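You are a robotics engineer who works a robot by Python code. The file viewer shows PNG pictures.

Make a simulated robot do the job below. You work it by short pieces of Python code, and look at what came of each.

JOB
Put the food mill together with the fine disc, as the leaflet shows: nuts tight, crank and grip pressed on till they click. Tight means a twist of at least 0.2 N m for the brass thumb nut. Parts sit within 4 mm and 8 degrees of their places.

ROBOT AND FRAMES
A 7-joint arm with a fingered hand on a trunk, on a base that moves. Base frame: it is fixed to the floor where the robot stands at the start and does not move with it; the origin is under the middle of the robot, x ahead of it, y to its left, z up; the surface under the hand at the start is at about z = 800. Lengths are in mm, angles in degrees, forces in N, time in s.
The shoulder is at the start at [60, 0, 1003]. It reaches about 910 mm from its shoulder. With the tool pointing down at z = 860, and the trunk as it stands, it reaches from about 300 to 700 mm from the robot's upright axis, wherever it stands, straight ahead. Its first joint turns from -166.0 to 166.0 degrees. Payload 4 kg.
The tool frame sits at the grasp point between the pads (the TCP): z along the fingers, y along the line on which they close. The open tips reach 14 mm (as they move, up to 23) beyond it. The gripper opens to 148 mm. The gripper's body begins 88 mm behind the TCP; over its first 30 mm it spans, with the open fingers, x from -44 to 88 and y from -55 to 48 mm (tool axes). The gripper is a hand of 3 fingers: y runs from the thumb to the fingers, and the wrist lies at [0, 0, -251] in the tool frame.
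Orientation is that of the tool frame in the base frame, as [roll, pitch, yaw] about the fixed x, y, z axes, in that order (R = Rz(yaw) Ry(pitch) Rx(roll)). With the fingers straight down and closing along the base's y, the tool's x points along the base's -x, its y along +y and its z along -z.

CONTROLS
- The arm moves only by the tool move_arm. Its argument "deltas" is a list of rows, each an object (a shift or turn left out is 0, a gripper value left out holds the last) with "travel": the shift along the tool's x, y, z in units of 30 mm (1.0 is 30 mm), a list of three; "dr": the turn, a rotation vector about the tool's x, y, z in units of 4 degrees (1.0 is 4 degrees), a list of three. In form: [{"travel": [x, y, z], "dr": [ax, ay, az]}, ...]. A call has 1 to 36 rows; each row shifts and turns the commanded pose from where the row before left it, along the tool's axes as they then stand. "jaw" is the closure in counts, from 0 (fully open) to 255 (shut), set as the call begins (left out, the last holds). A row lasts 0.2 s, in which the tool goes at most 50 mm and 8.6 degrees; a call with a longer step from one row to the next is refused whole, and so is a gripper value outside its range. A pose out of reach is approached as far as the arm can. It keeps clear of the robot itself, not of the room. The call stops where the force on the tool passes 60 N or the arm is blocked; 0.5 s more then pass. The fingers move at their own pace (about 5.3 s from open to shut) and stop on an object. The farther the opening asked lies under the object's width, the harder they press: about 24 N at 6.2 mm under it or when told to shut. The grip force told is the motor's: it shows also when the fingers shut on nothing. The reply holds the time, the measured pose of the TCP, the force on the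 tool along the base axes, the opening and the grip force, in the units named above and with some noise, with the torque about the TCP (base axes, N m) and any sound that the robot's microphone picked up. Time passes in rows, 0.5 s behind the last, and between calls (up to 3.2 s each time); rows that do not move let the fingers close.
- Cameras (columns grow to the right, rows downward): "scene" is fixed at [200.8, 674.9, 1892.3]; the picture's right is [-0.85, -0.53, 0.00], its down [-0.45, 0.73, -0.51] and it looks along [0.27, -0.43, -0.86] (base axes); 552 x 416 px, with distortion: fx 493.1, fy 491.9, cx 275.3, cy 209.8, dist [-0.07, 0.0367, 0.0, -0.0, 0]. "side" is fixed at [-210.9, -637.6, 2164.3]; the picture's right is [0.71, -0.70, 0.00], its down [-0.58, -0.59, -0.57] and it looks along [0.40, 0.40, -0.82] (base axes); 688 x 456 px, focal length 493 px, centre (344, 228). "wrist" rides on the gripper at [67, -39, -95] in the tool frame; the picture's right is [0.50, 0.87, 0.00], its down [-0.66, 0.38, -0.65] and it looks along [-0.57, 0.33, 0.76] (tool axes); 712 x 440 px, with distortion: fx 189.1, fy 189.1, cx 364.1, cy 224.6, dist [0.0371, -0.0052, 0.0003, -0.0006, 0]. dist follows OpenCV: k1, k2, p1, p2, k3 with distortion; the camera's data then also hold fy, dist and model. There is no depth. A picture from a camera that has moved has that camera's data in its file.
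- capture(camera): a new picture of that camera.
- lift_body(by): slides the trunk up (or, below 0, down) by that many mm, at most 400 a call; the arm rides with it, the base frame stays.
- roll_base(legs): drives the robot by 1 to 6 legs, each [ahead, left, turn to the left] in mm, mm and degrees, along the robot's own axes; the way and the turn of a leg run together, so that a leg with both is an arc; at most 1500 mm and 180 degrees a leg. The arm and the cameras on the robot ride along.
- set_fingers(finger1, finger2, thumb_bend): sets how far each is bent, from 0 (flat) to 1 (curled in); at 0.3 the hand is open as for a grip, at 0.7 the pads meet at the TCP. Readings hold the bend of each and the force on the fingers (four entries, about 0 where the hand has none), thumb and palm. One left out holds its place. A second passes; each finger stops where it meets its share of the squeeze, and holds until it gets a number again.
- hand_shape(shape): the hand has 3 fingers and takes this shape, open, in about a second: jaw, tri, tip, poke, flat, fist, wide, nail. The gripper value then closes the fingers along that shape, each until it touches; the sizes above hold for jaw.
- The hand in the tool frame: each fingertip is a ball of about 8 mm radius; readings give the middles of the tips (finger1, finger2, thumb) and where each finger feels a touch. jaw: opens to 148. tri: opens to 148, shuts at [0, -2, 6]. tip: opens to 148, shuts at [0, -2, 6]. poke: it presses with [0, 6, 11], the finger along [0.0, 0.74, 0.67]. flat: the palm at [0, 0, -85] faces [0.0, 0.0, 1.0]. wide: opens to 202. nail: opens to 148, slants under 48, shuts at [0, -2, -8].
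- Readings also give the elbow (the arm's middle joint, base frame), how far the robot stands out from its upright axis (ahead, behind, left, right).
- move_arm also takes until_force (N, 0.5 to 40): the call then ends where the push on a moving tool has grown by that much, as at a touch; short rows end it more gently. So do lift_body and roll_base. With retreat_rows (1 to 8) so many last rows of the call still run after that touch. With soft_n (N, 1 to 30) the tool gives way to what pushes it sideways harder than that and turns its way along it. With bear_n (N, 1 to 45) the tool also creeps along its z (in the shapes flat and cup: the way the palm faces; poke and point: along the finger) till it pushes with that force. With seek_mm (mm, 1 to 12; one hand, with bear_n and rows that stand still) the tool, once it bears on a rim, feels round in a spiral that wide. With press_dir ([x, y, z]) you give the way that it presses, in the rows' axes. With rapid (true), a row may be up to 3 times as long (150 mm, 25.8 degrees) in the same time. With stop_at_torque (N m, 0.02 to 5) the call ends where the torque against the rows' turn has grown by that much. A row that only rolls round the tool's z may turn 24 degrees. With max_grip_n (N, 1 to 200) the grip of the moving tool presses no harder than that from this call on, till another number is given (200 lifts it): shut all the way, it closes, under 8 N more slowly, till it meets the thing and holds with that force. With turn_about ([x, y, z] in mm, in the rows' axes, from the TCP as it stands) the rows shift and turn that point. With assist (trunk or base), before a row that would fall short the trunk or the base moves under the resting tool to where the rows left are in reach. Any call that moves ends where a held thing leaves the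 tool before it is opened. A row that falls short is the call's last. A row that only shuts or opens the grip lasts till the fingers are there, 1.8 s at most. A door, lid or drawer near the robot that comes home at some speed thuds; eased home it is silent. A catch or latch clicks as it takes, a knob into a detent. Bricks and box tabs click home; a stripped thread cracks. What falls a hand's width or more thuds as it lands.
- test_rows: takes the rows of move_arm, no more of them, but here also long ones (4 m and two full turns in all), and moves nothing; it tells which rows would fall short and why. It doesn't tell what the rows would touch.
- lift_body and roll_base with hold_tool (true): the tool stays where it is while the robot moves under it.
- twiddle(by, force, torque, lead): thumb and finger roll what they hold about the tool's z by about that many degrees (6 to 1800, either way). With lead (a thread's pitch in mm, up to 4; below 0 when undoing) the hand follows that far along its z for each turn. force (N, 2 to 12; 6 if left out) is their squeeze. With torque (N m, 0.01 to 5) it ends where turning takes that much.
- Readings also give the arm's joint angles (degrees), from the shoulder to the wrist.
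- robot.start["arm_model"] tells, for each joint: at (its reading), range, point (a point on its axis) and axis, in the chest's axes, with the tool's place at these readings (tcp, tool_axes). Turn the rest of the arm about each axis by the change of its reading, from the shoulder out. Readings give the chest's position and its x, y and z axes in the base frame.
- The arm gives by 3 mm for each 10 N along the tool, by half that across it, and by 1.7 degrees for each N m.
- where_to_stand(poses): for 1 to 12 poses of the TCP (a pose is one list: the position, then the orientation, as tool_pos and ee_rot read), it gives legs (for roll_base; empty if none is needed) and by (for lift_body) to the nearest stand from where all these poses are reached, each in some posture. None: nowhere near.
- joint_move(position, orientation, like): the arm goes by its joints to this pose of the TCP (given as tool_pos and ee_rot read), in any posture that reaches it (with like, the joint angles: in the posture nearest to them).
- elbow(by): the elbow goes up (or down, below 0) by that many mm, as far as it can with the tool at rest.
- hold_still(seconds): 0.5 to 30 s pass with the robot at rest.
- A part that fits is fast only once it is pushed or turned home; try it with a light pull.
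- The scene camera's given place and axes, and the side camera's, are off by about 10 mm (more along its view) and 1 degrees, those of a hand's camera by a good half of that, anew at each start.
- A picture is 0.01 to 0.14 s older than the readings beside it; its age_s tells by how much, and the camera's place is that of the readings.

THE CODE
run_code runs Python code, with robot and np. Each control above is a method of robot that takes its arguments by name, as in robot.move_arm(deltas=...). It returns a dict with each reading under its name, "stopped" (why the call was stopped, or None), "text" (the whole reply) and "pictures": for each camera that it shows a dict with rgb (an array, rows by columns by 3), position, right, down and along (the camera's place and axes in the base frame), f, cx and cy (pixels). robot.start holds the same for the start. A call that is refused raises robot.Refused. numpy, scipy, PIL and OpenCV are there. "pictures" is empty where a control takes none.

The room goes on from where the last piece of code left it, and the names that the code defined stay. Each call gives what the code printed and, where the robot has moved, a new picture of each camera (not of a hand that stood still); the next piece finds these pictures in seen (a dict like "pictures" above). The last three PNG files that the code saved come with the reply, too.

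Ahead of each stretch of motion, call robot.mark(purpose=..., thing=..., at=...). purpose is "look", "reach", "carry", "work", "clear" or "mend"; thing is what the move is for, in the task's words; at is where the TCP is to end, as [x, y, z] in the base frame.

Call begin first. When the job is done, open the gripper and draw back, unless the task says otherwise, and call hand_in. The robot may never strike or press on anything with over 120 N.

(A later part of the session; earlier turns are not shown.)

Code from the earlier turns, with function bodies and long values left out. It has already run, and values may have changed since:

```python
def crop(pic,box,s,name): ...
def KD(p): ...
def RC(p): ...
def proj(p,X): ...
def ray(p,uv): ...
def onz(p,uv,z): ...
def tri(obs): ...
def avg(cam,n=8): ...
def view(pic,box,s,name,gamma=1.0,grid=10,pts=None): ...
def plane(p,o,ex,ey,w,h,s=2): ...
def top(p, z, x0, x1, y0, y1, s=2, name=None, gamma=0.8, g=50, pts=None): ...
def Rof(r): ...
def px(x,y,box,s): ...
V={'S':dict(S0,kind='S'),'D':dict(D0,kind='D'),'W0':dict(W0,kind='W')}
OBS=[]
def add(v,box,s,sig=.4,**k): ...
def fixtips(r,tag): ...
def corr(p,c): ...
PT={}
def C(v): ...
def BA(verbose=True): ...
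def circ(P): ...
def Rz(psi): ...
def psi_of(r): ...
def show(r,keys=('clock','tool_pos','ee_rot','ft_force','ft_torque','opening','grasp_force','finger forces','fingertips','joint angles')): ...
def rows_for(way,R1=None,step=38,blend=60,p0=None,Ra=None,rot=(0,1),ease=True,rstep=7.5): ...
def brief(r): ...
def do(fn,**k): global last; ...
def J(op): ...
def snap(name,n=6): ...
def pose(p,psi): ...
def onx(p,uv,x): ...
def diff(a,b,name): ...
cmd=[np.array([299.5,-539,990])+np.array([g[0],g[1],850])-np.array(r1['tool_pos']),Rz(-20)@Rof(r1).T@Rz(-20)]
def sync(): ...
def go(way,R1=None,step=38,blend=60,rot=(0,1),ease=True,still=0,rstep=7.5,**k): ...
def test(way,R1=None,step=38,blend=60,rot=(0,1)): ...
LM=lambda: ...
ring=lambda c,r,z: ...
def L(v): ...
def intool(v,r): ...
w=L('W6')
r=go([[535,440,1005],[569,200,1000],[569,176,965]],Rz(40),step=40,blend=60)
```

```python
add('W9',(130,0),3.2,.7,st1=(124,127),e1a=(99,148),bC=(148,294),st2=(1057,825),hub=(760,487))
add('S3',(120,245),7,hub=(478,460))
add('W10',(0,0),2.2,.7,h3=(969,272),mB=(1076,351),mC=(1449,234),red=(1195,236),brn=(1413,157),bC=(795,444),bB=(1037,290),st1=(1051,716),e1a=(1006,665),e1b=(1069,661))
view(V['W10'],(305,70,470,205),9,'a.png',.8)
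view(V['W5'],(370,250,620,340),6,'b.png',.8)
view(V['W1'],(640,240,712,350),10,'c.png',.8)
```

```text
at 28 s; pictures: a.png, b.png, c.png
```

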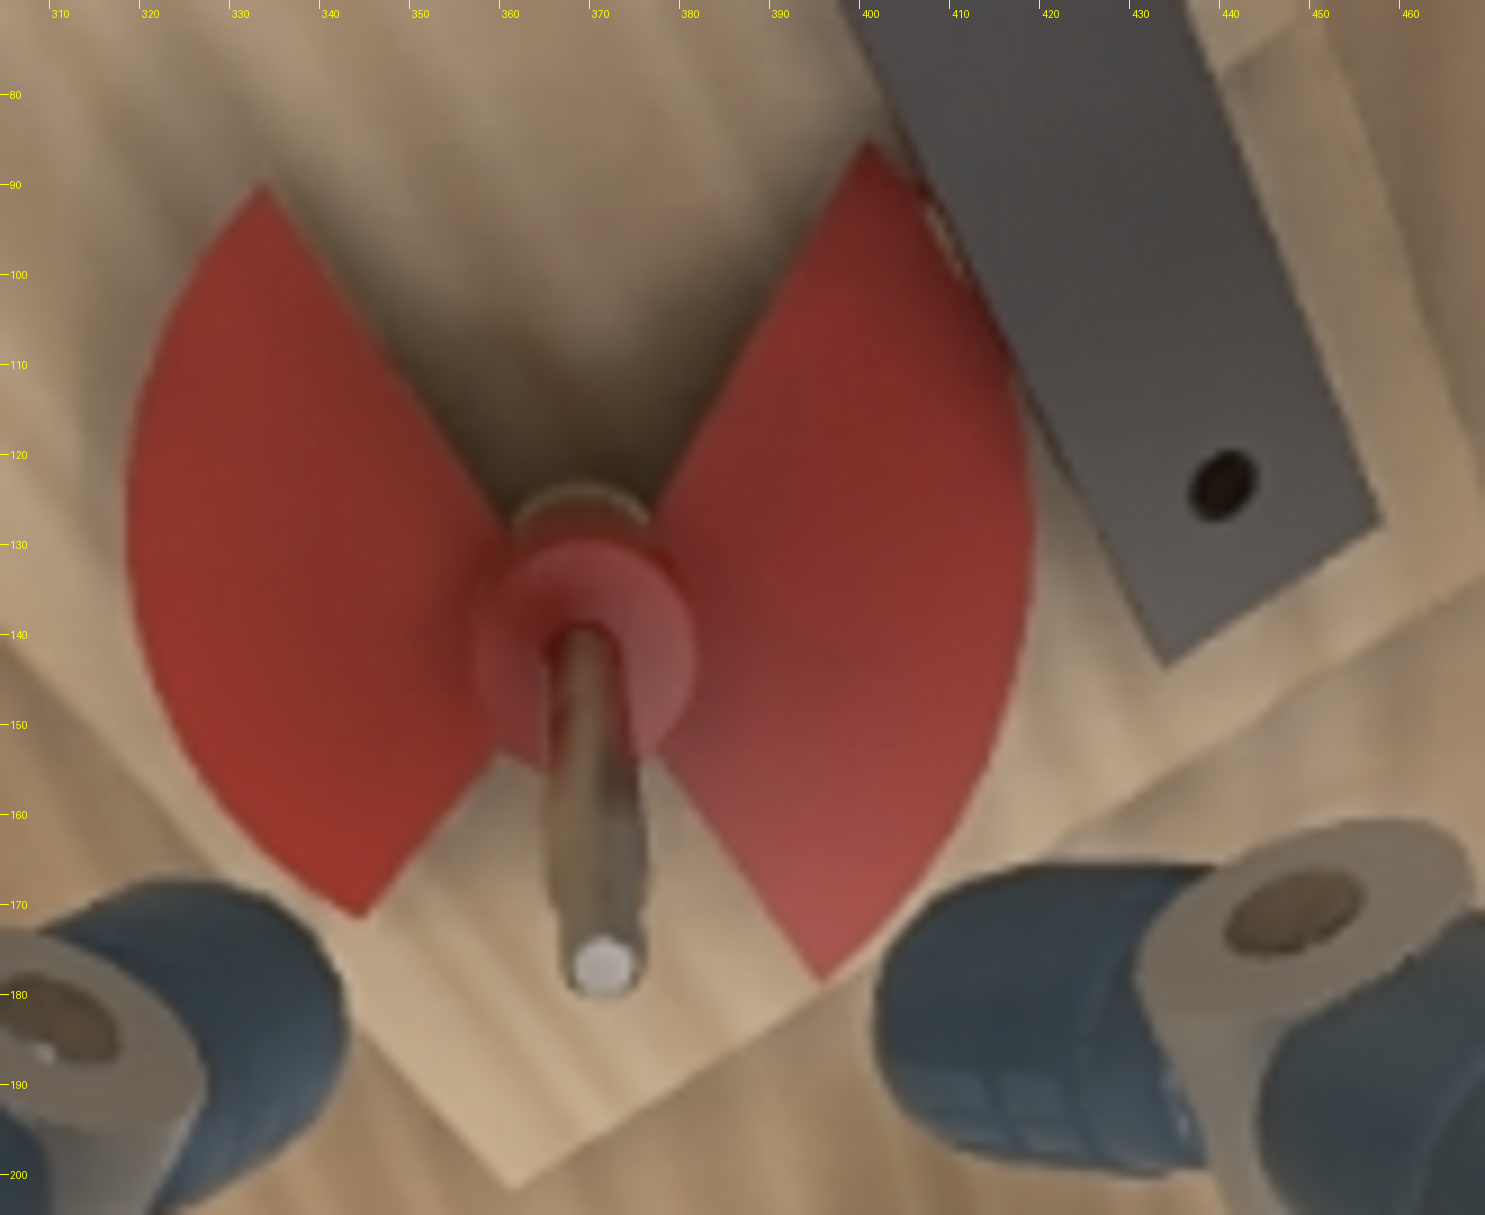

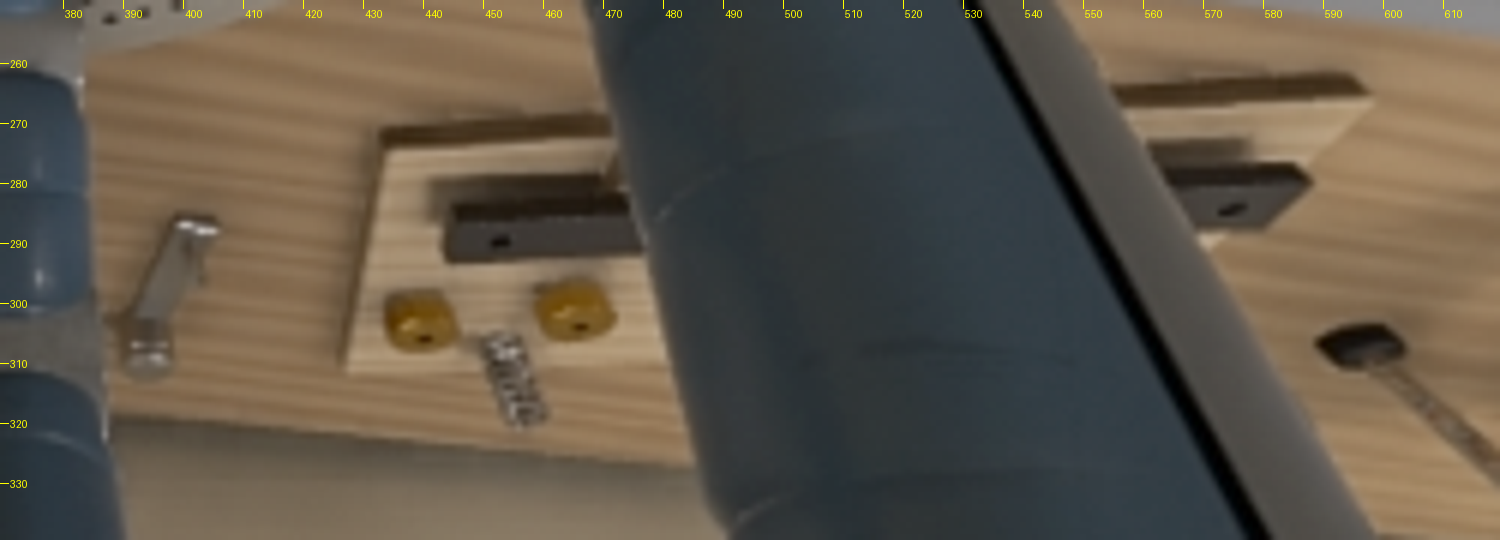

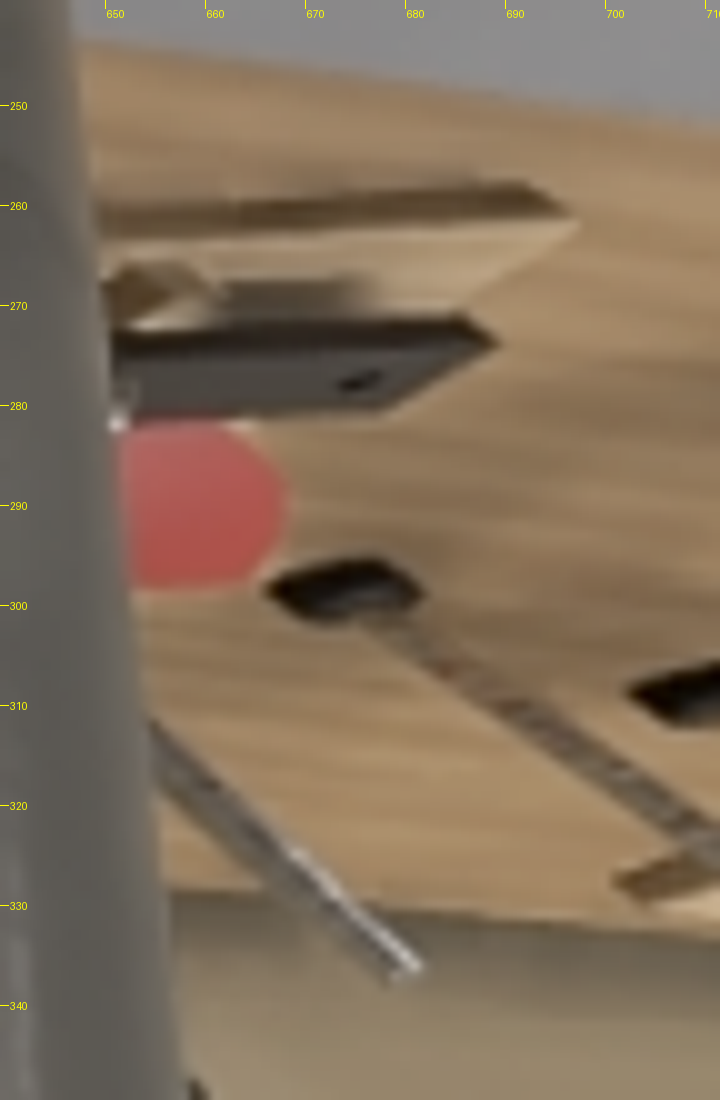

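```python
add('W10',(305,70),9,.5,k1=(264,180),k2=(359,921),k3=(822,985),k4=(868,138),shaft=(603,966),rh=(584,659),c1=(1167,669),c2=(1385,522))
add('S',(210,110),6,.5,k1=(295,515),k2=(124,660),k3=(215,742),rh=(256,618),c1=(354,778),c2=(416,793),c3=(507,298),c4=(566,310))
add('W0',(280,110),7.5,.5,k1=(855,553),k2=(990,689),k3=(1168,619),rh=(1017,591),c1=(1217,460),c2=(1259,376),c3=(473,289),c4=(486,195))
for i,o in enumerate(OBS):
    if o[1]=='shaft' and o[0] in('D','S','W0'): OBS[i]=(o[0],o[1],o[2],.8)
BA(['hub','st1','st2','shaft','rh','k1','k2','k3','k4','c1','c2','c3','c4','h1','h2','h3','bB','e1a'])
c=(PT['rh']+PT['shaft'])/2
for k in('k1','k2','k3','k4'):
    v=PT[k]-c;print(k,np.hypot(*v[:2]),np.degrees(np.arctan2(v[1],v[0])))
u=PT['c1']-PT['c3'];u/=np.linalg.norm(u);print('edge dist',np.cross(u,c-PT['c1'])[2],np.degrees(np.arctan2(u[1],u[0])))
w=L('W10');print('shaft dia',np.linalg.norm(onz(w,px(543,860,(305,70),9),902)-onz(w,px(650,860,(305,70),9),902)),np.linalg.norm(onz(w,px(558,955,(305,70),9),922)-onz(w,px(647,955,(305,70),9),922)))
top(w,812,490,640,100,250,8,'a.png',g=10,pts=np.r_[ring(c,58,0),[PT['c1']-u*t for t in range(0,120,3)]])
```

```text
cost 49.684646953584085 204
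S [ -0.09  -6.4  -22.99   0.04  -0.38   1.12] [2.8  2.93 2.05 0.14 0.13 0.09]
D [-0.75  2.25 -2.87  0.5   0.42 -0.57] [4.04 4.5  2.09 0.16 0.15 0.09]
W [-3.31  5.76  9.29  0.1   0.25 -0.24] [0.46 0.67 0.94 0.12 0.09 0.07]
bB [451.8 219.3 807.6] [0.8 0.8 1.2] S:0.2 D:0.5 W0:0.2 W5:0.1 W10:0.8
h1 [555.9 -23.1 828.5] [0.9 0.9 1.3] S:0.5 D:0.2 W0:0.3 W5:0.3
h2 [524.1  83.7 828.7] [0.9 0.9 1.3] S:0.4 D:0.3 W0:0.1
h3 [491.1 191.  828.6] [0.7 0.8 1.3] S:0.2 D:0.4 W0:0.1 W10:0.4
shaft [569.  178.7 922. ] [0.7 1.1 2.3] S:0.3 D:1.0 W0:0.8 W10:0.2
e1a [522.9 353.  947.8] [0.6 0.7 1.1] W0:0.3 S:0.2 D1:0.2 W6:0.4 W9:0.4 W10:0.3
st1 [511.  370.  968.3] [0.6 0.6 1.1] W0:0.4 S:0.3 W6:0.1 W9:0.5 W10:1.0
st2 [549.5 590.7 968.3] [0.8 0.9 1.1] W6:1.5 S:0.0 W9:0.9
hub [529.3 479.8 899.7] [1.3 0.8 3.3] W9:0.0 S3:0.0
k1 [585.4 122.9 836.8] [0.8 0.7 2.5] W10:0.3 S:0.3 W0:0.7
k2 [616.  211.2 814.4] [1.  1.  2.2] W10:0.1 S:0.5 W0:0.5
k3 [551.9 233.1 838.5] [0.8 1.  1.8] W10:0.2 S:0.1 W0:0.5
rh [568.6 177.8 843.8] [0.7 0.9 2.1] W10:0.2 S:0.2 W0:0.6
c1 [499.2 211.  827.4] [0.7 0.9 1.8] W10:0.1 S:0.5 W0:0.4
c2 [472.4 202.7 827.3] [0.8 0.8 1.7] W10:0.0 S:0.2 W0:0.1
c3 [574.2 -34.  826. ] [1.4 1.2 3. ] S:0.1 W0:0.0
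c4 [547.3 -42.5 826.6] [1.4 1.2 3. ] S:0.2 W0:0.1
k1 57.78146903463037 -73.31310503434209
k2 57.468426424502105 34.91040083814344
k3 57.37086297971775 107.13509919195548
Traceback (most recent call last):
  File "code25", line 10, in <module>
    v=PT[k]-c;print(k,np.hypot(*v[:2]),np.degrees(np.arctan2(v[1],v[0])))
      ~~^^^
KeyError: 'k4'
at 28 s; pictures: none, as the robot has not moved
```

```python
u=PT['c1']-PT['c3'];u/=np.linalg.norm(u);print('edge dist',np.cross(u,c-PT['c1'])[2],np.degrees(np.arctan2(u[1],u[0])))
w=L('W10');print('shaft dia',np.linalg.norm(onz(w,px(543,860,(305,70),9),902)-onz(w,px(650,860,(305,70),9),902)),np.linalg.norm(onz(w,px(558,955,(305,70),9),922)-onz(w,px(647,955,(305,70),9),922)))
for z in (920,922,924):print(onz(w,px(603,966,(305,70),9),z))
print('hole',circ([onz(w,px(x,y,(305,70),9),828) for x,y in [(1232,449),(1188,492),(1216,521),(1258,476)]]))
top(w,820,490,640,100,250,8,'a.png',g=10,pts=np.r_[ring(c,58,0),[PT['c1']-u*t for t in range(0,120,3)]])
```

```text
edge dist -56.998187179417634 107.00416805973845
shaft dia 10.252491120123194 7.743722948127601
[569.44 180.02 920.  ]
[569.18 179.05 922.  ]
[568.91 178.08 924.  ]
hole (array([490.83, 191.27]), np.float64(3.99), np.float64(0.09))
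at 28 s; pictures: a.png
```

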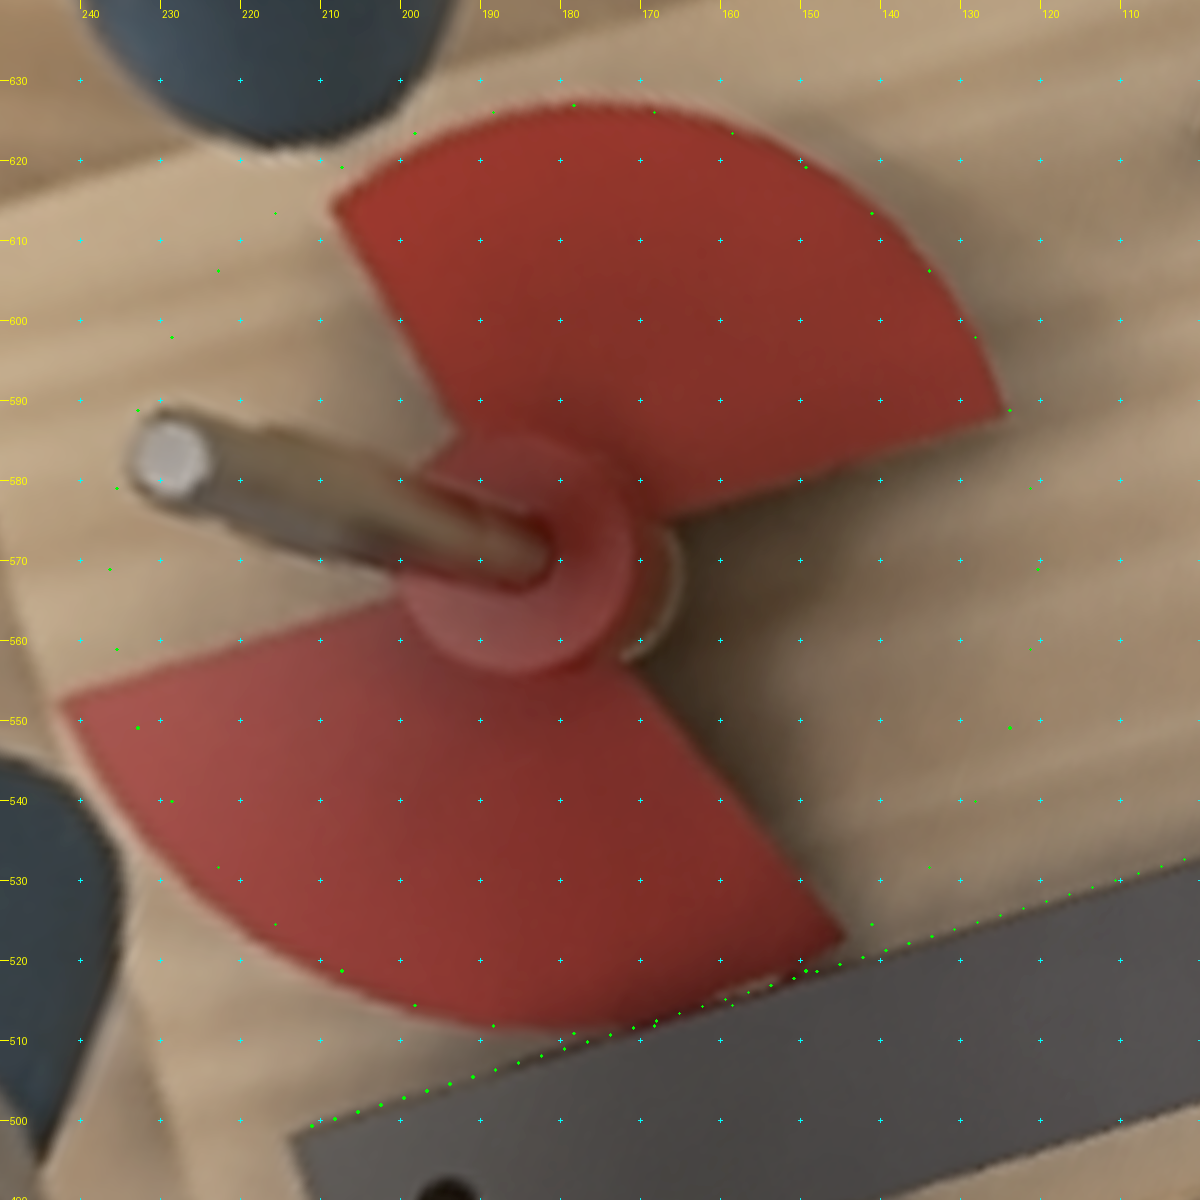

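```python
cmd[0]=cmd[0]+[.8,1.4,.8]
robot.mark(purpose='reach',thing='blade with shaft',at=[568.8,178.1,872])
r=go([[568.8,178.1,872]],Rz(40),step=24,jaw=J(28))
snap('W11'); r11=r
view(V['W11'],(240,90,520,360),4.5,'a.png',.8,pts=proj(L('W11'),LM()))
```

```text
t 30.0 pos [569.0, 178.2, 873.5] rot [-179.9, -0.3, -140.0] F [-0.2, 0.8, 0.1] T [0.05, -0.06, -0.01] open 27.5 g 0.1 ff [0.1, 0.0, 0.0, 0.0, 0.0, 0.0] stop None
    fingertips: [[19.4, 10.4, 6.4], [-19.0, 11.0, 6.4], [0.1, -23.3, 6.1]] | joint angles: [-2.7, 47.1, -12.9, 91.4, 13.5, 43.2, -145.8] | joints allow a turn about the tool's z of: [350.0, -80.0]
at 30 s; pictures: scene, wrist, side, a.png
```

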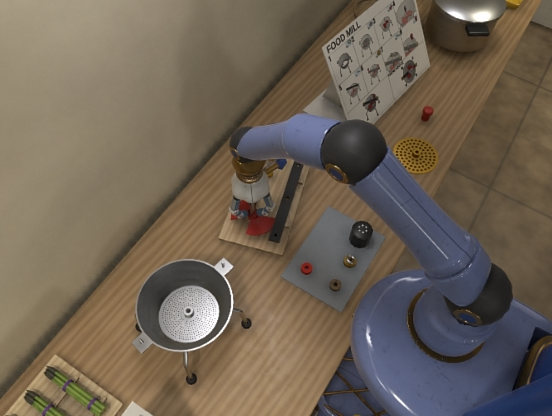

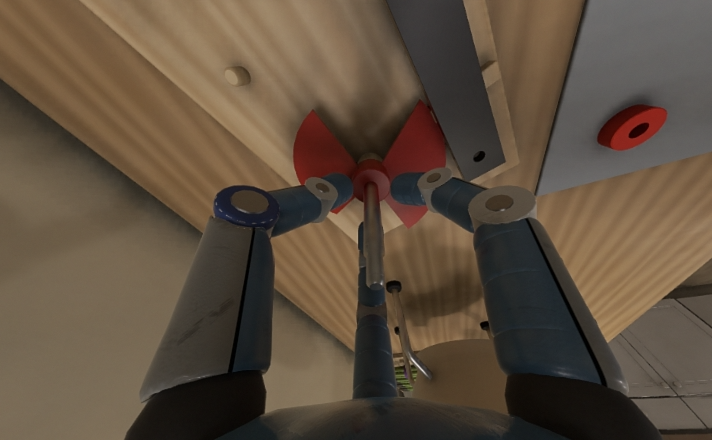

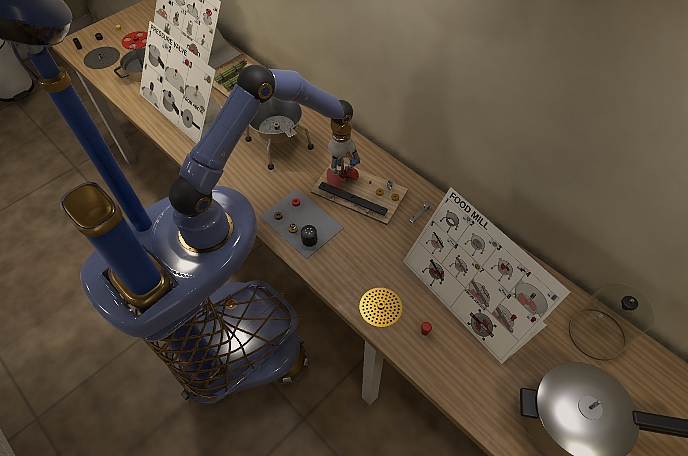

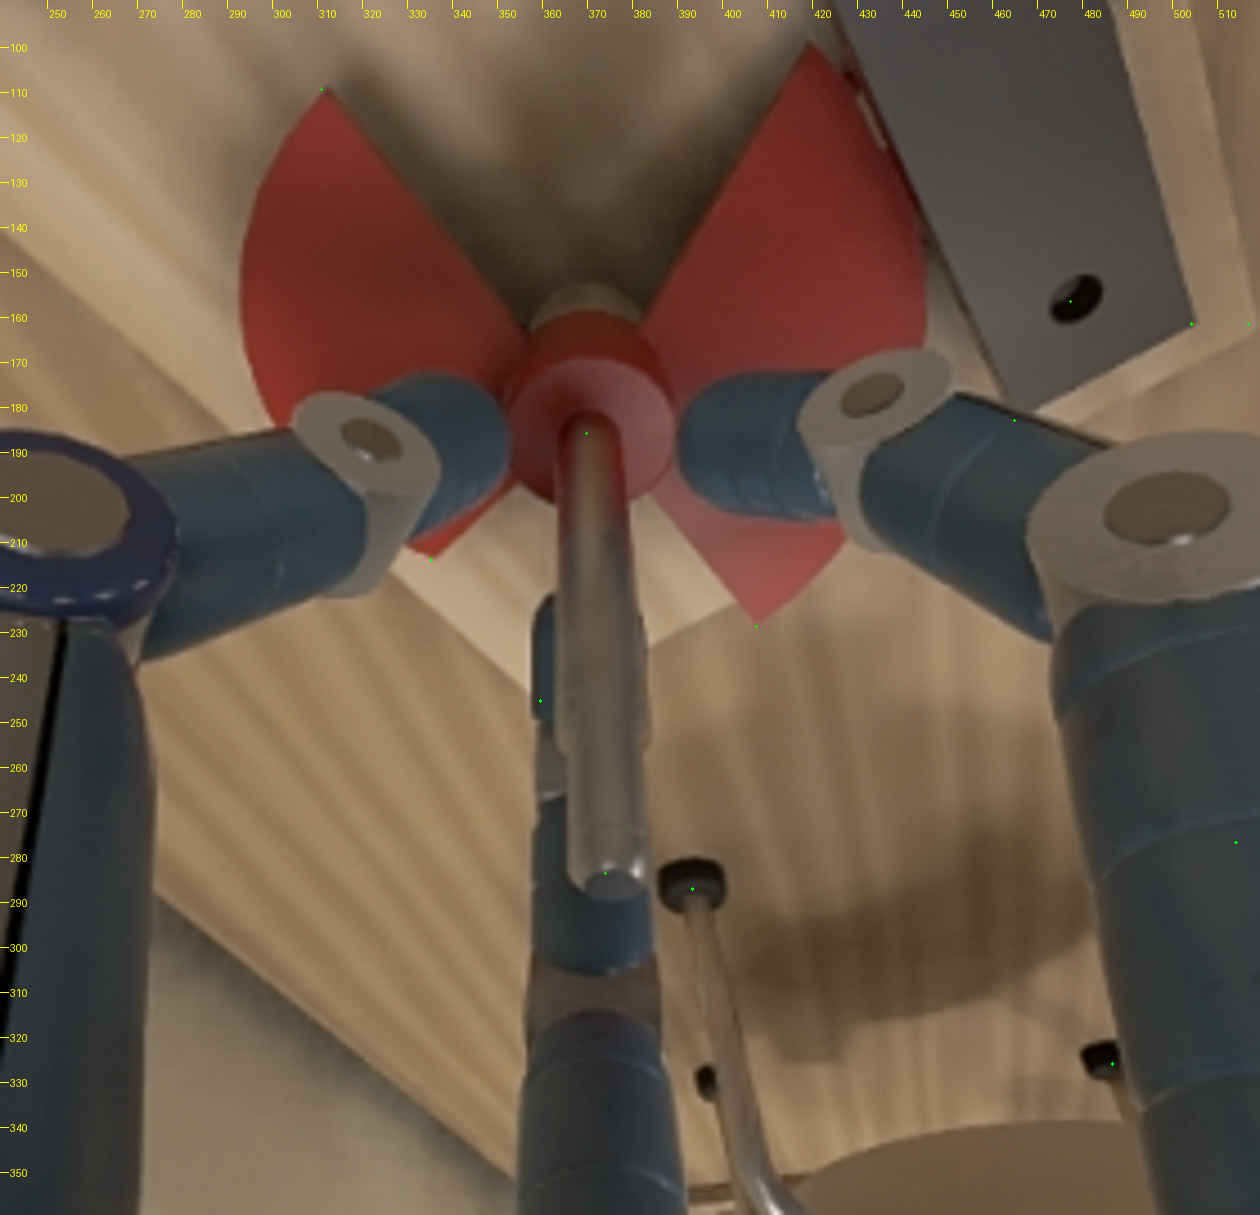

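```python
add('W11',(240,90),4.5,.6,shaft=(611,885),k1=(324,86),k2=(433,560),k3=(757,627),k4=(810,40),h3=(1076,299),c2=(1197,323),rh=(589,432))
r=do(robot.move_arm,deltas=[{}]*8,jaw=255,max_grip_n=20)
snap('W12'); r12=r
view(V['W12'],(240,90,520,360),4.5,'a.png',.8,pts=proj(L('W12'),LM()))
BA(['hub','st1','st2','shaft','rh','k1','k2','k3','k4','h3'])
```

```text
t 32.7 pos [569.0, 178.0, 873.2] rot [-179.9, -0.4, -140.0] F [0.0, -0.5, -0.3] T [-0.04, -0.01, 0.05] open 4.2 g 14.2 ff [13.9, 11.5, 0.0, 0.1, 13.8, 0.1] stop None
    mean force: [-0.08, -0.36, 0.03] | fingertips: [[9.2, 5.8, 5.7], [-9.3, 5.7, 5.6], [-0.1, -9.0, 6.5]] | touch: [[4.8, 3.2, 6.2], [-4.7, 3.8, 5.0], [-0.1, -4.0, 5.9]] | joint angles: [-2.7, 47.1, -12.9, 91.4, 13.4, 43.2, -145.8] | joints allow a turn about the tool's z of: [350.0, -80.0]
cost 51.12506536699589 219
S [ -0.25  -6.93 -22.86   0.07  -0.39   1.13] [2.77 2.88 2.04 0.14 0.13 0.09]
D [-0.41  1.9  -2.85  0.51  0.43 -0.58] [4.01 4.42 2.08 0.16 0.14 0.09]
W [-3.43  5.8   9.36  0.06  0.24 -0.26] [0.45 0.65 0.93 0.11 0.08 0.07]
h3 [490.8 190.7 828.7] [0.6 0.7 1.2] S:0.2 D:0.4 W0:0.0 W10:0.4 W11:0.2
shaft [568.7 178.  923.6] [0.5 0.8 1.1] S:0.2 D:1.2 W0:1.0 W10:0.1 W11:0.1
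st1 [511.  369.9 968.2] [0.6 0.6 1.1] W0:0.4 S:0.3 W6:0.1 W9:0.5 W10:1.0
st2 [549.5 590.4 968.2] [0.8 0.9 1.1] W6:1.5 S:0.0 W9:1.0
hub [529.2 479.6 899.9] [1.3 0.8 3.3] W9:0.0 S3:0.0
k1 [585.3 122.8 836.7] [0.7 0.6 2.3] W10:0.3 S:0.4 W0:0.7 W11:0.1
k2 [615.8 211.  814.6] [0.8 1.  1.9] W10:0.1 S:0.5 W0:0.5 W11:0.1
k3 [552.  232.9 838.6] [0.6 1.  1.5] W10:0.2 S:0.1 W0:0.5 W11:0.2
k4 [521.3 144.9 811.2] [1.3 1.4 7.4] W10:0.2 W11:0.2
rh [568.4 177.7 843.7] [0.6 0.8 1.7] W10:0.3 S:0.3 W0:0.6 W11:0.1
at 33 s; pictures: scene, wrist, side, a.png
```

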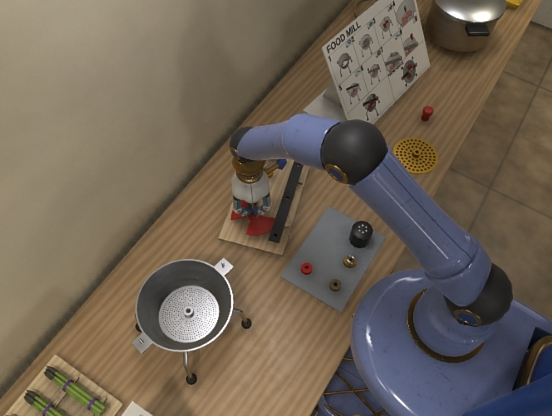

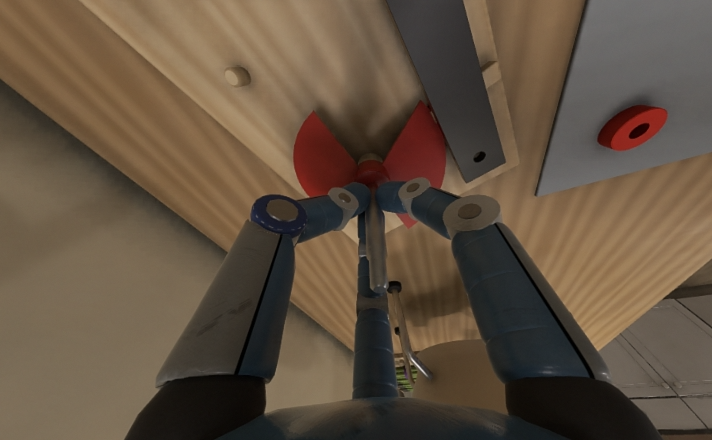

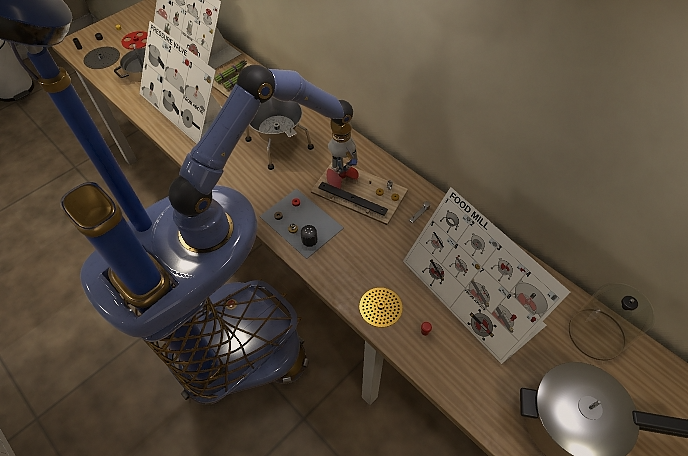

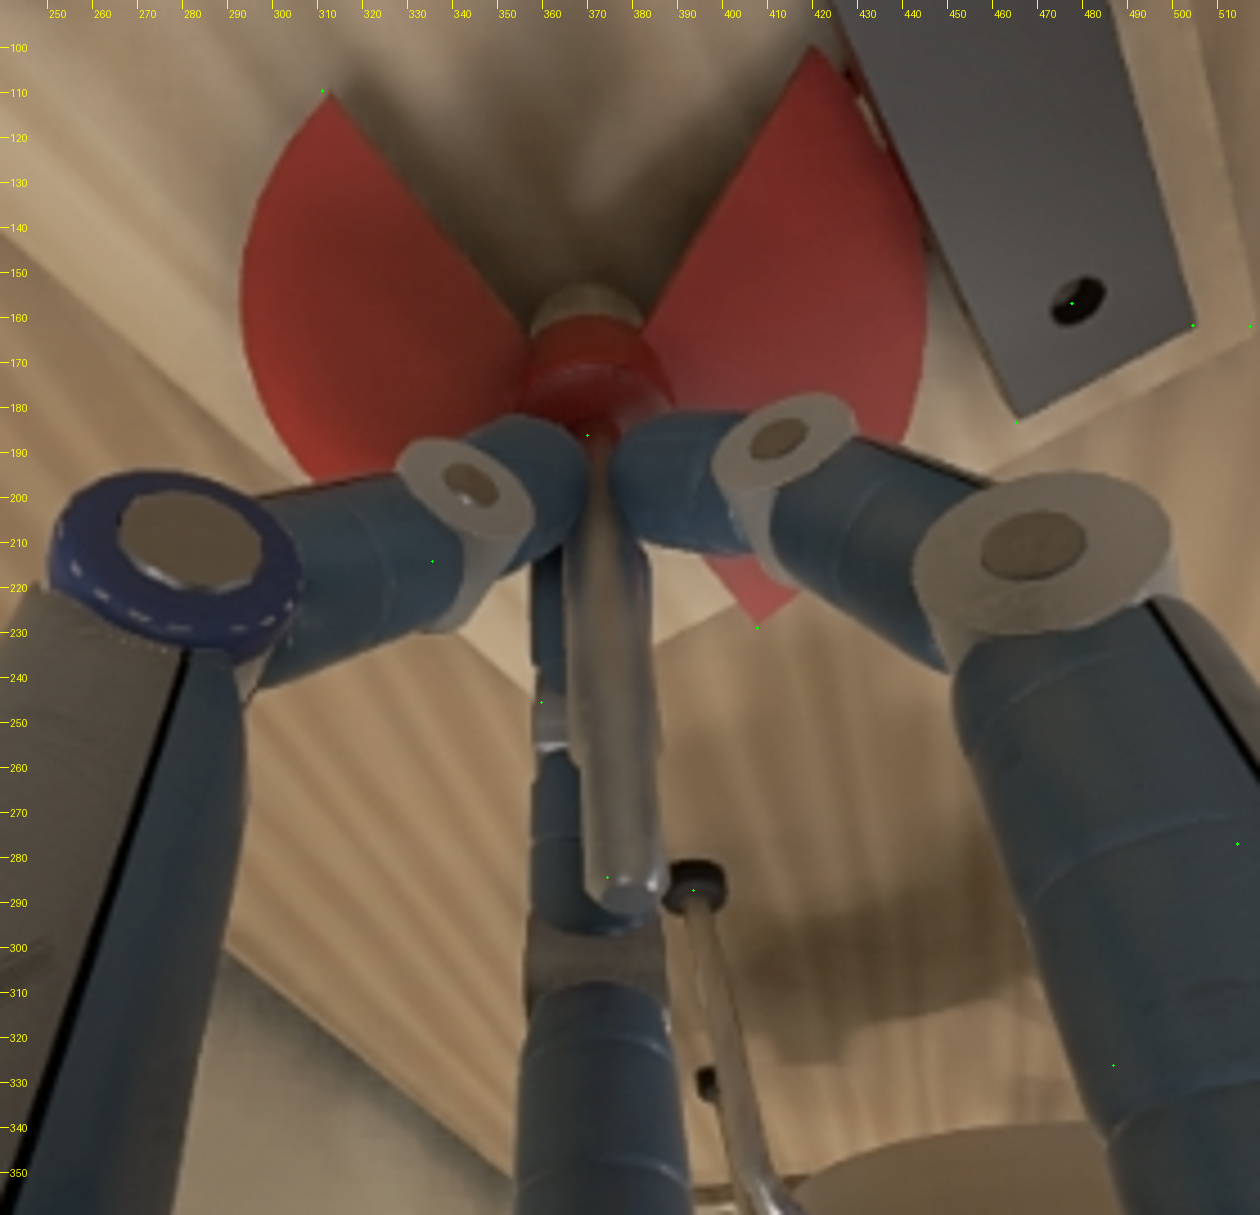

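```python
robot.mark(purpose='carry',thing='blade with shaft',at=[530,480,946])
r=go([[569.5,178.2,876]],Rz(13),step=2,ease=False,rstep=6,until_force=5)
r=go([[570,178.4,905]],Rz(13),step=5,ease=False,until_force=5)
snap('W13'); r13=r
view(V['W13'],(240,50,520,330),4.5,'a.png',.8,pts=proj(L('W13'),LM()))
```

```text
t 34.2 pos [569.1, 178.7, 876.7] rot [-179.9, -0.4, -166.8] F [-1.0, -1.1, -2.9] T [-0.06, 0.02, 0.01] open 4.1 g 20.0 ff [17.4, 12.4, 0.1, 0.0, 15.8, 0.0] stop None
    fingertips: [[10.3, 3.5, 6.1], [-7.9, 6.1, 4.4], [-0.1, -9.0, 6.5]] | touch: [[5.9, 2.4, 6.0], [-3.3, 2.7, 5.4], [-0.2, -4.1, 5.8]] | joint angles: [-6.4, 47.6, -18.3, 91.1, 19.0, 44.7, -123.0] | joints allow a turn about the tool's z of: [320.0, -100.0]
t 35.9 pos [569.6, 179.2, 905.4] rot [180.0, -0.4, -166.7] F [0.2, 0.1, -5.5] T [0.03, 0.0, 0.06] open 4.1 g 19.9 ff [19.2, 16.5, 0.0, 0.0, 19.1, 0.0] stop None
    fingertips: [[10.3, 4.3, 5.2], [-7.9, 6.1, 4.4], [-0.1, -9.0, 6.5]] | touch: [[6.2, 1.5, 6.4], [-3.6, 3.1, 5.3], [0.7, -3.8, 5.8]] | joint angles: [-8.1, 44.7, -20.7, 91.0, 19.3, 48.2, -123.2] | joints allow a turn about the tool's z of: [320.0, -100.0]
at 36 s; pictures: scene, wrist, side, a.png
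```

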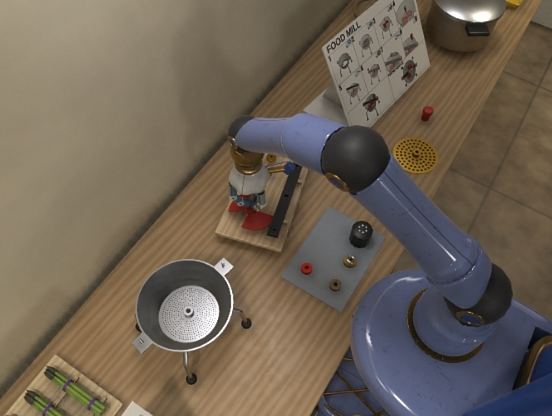

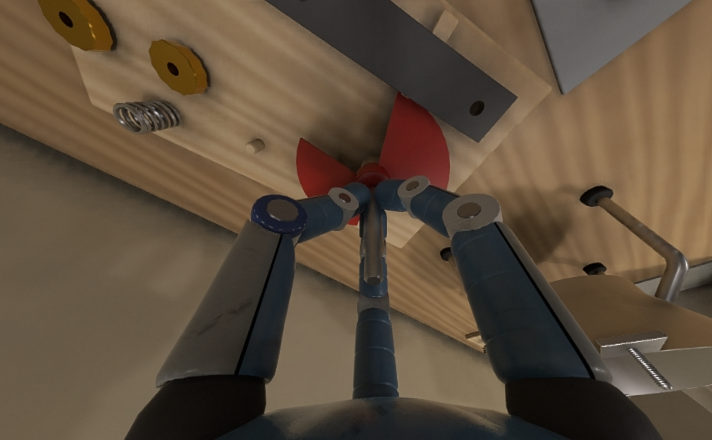

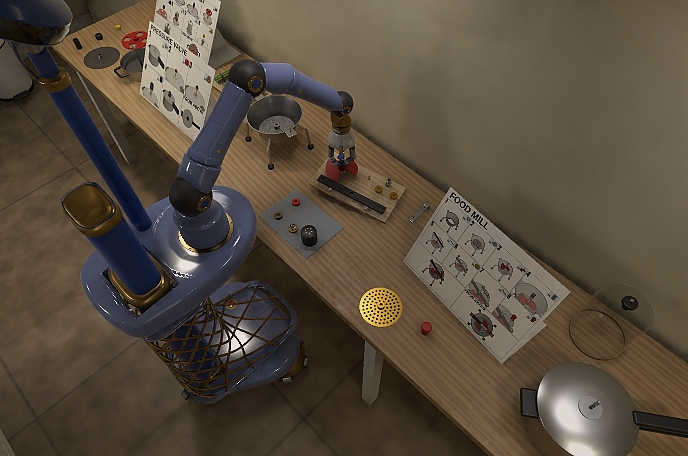

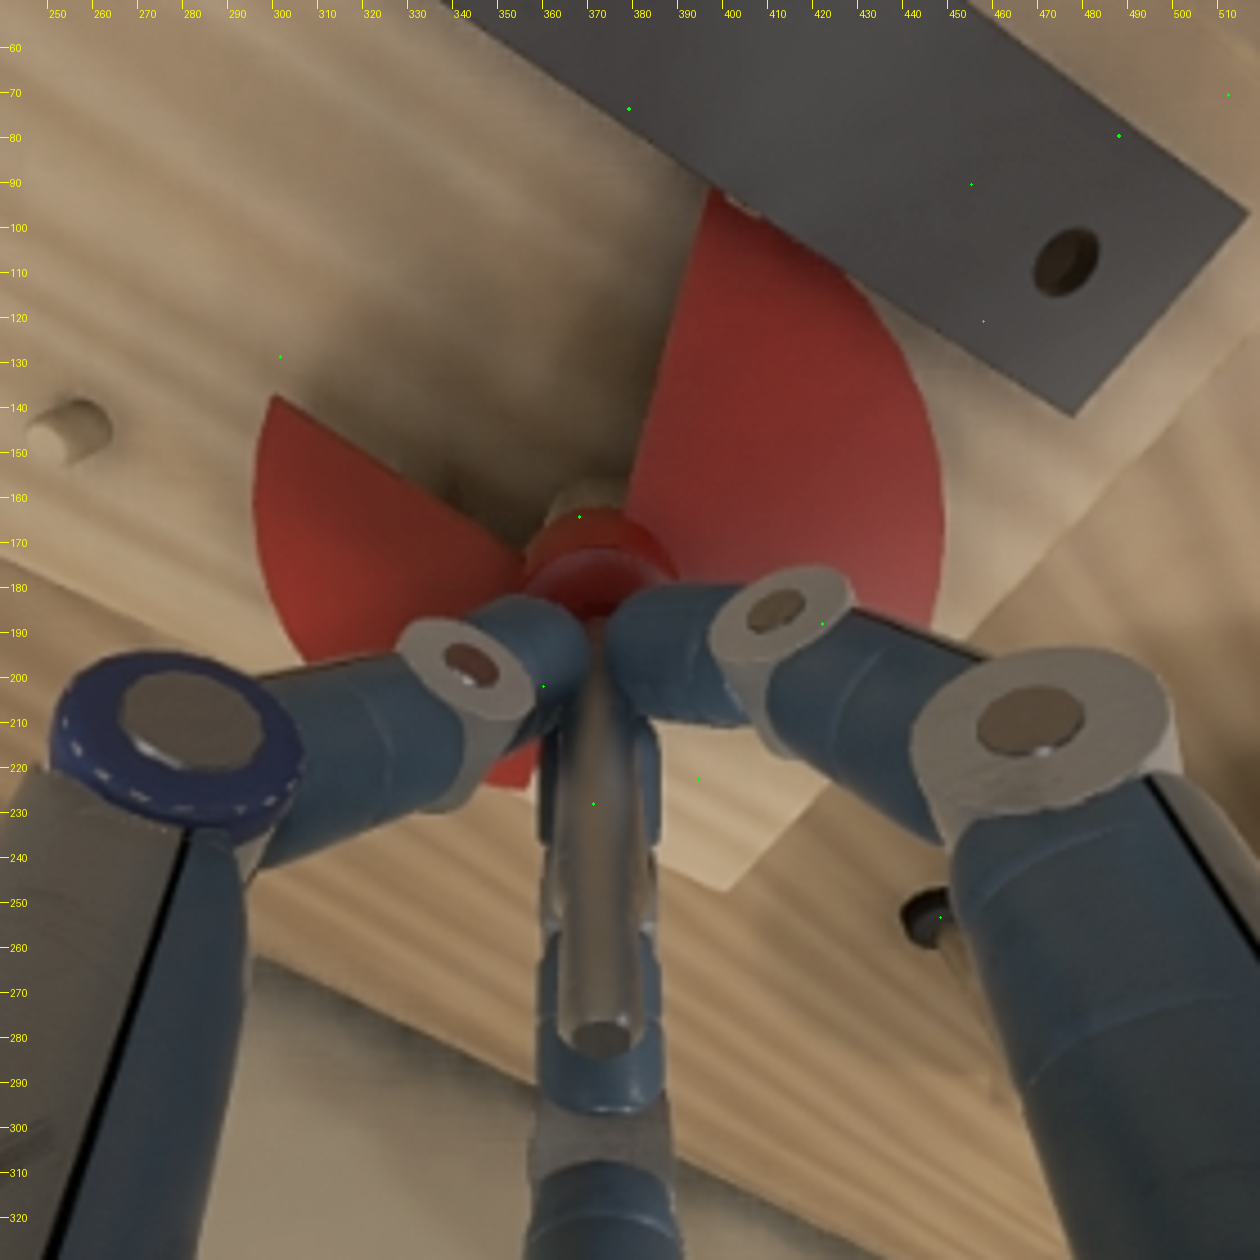

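```python
V['S4']=dict(avg('scene'),kind='S'); V['D4']=dict(avg('side'),kind='D')
view(V['S4'],(200,130,330,270),9,'a.png',.8,pts=proj(C('S'),LM()))
view(V['D4'],(295,145,435,240),10,'b.png',.8,pts=proj(C('D'),LM()))
view(V['W13'],(0,0,712,440),2.2,'c.png',.7,50)
w=L('W13')
for n,xy,z in (('k1',(273,394),862),('k4',(710,186),842),('k2',(528,790),850),('h3',(1066,262),859),('c1',(1073,418),862)):
    q=onz(w,px(*xy,(240,50),4.5),z);v=q-np.array(r13['tool_pos']);print(n,q,np.hypot(*v[:2]),np.degrees(np.arctan2(v[1],v[0])))
```

```text
k1 [580.61 125.74 862.  ] 54.580613719093535 -78.36399886685145
k4 [519.47 157.59 842.  ] 54.588752233581594 -156.68390678374894
k2 [621.17 211.72 850.  ] 60.96969226161547 32.23634066112467
h3 [492.34 197.45 859.  ] 79.38387316653694 166.71160455275995
c1 [501.56 216.31 862.  ] 77.50431703374836 151.39033478663143
at 36 s; pictures: a.png, b.png, c.png
```

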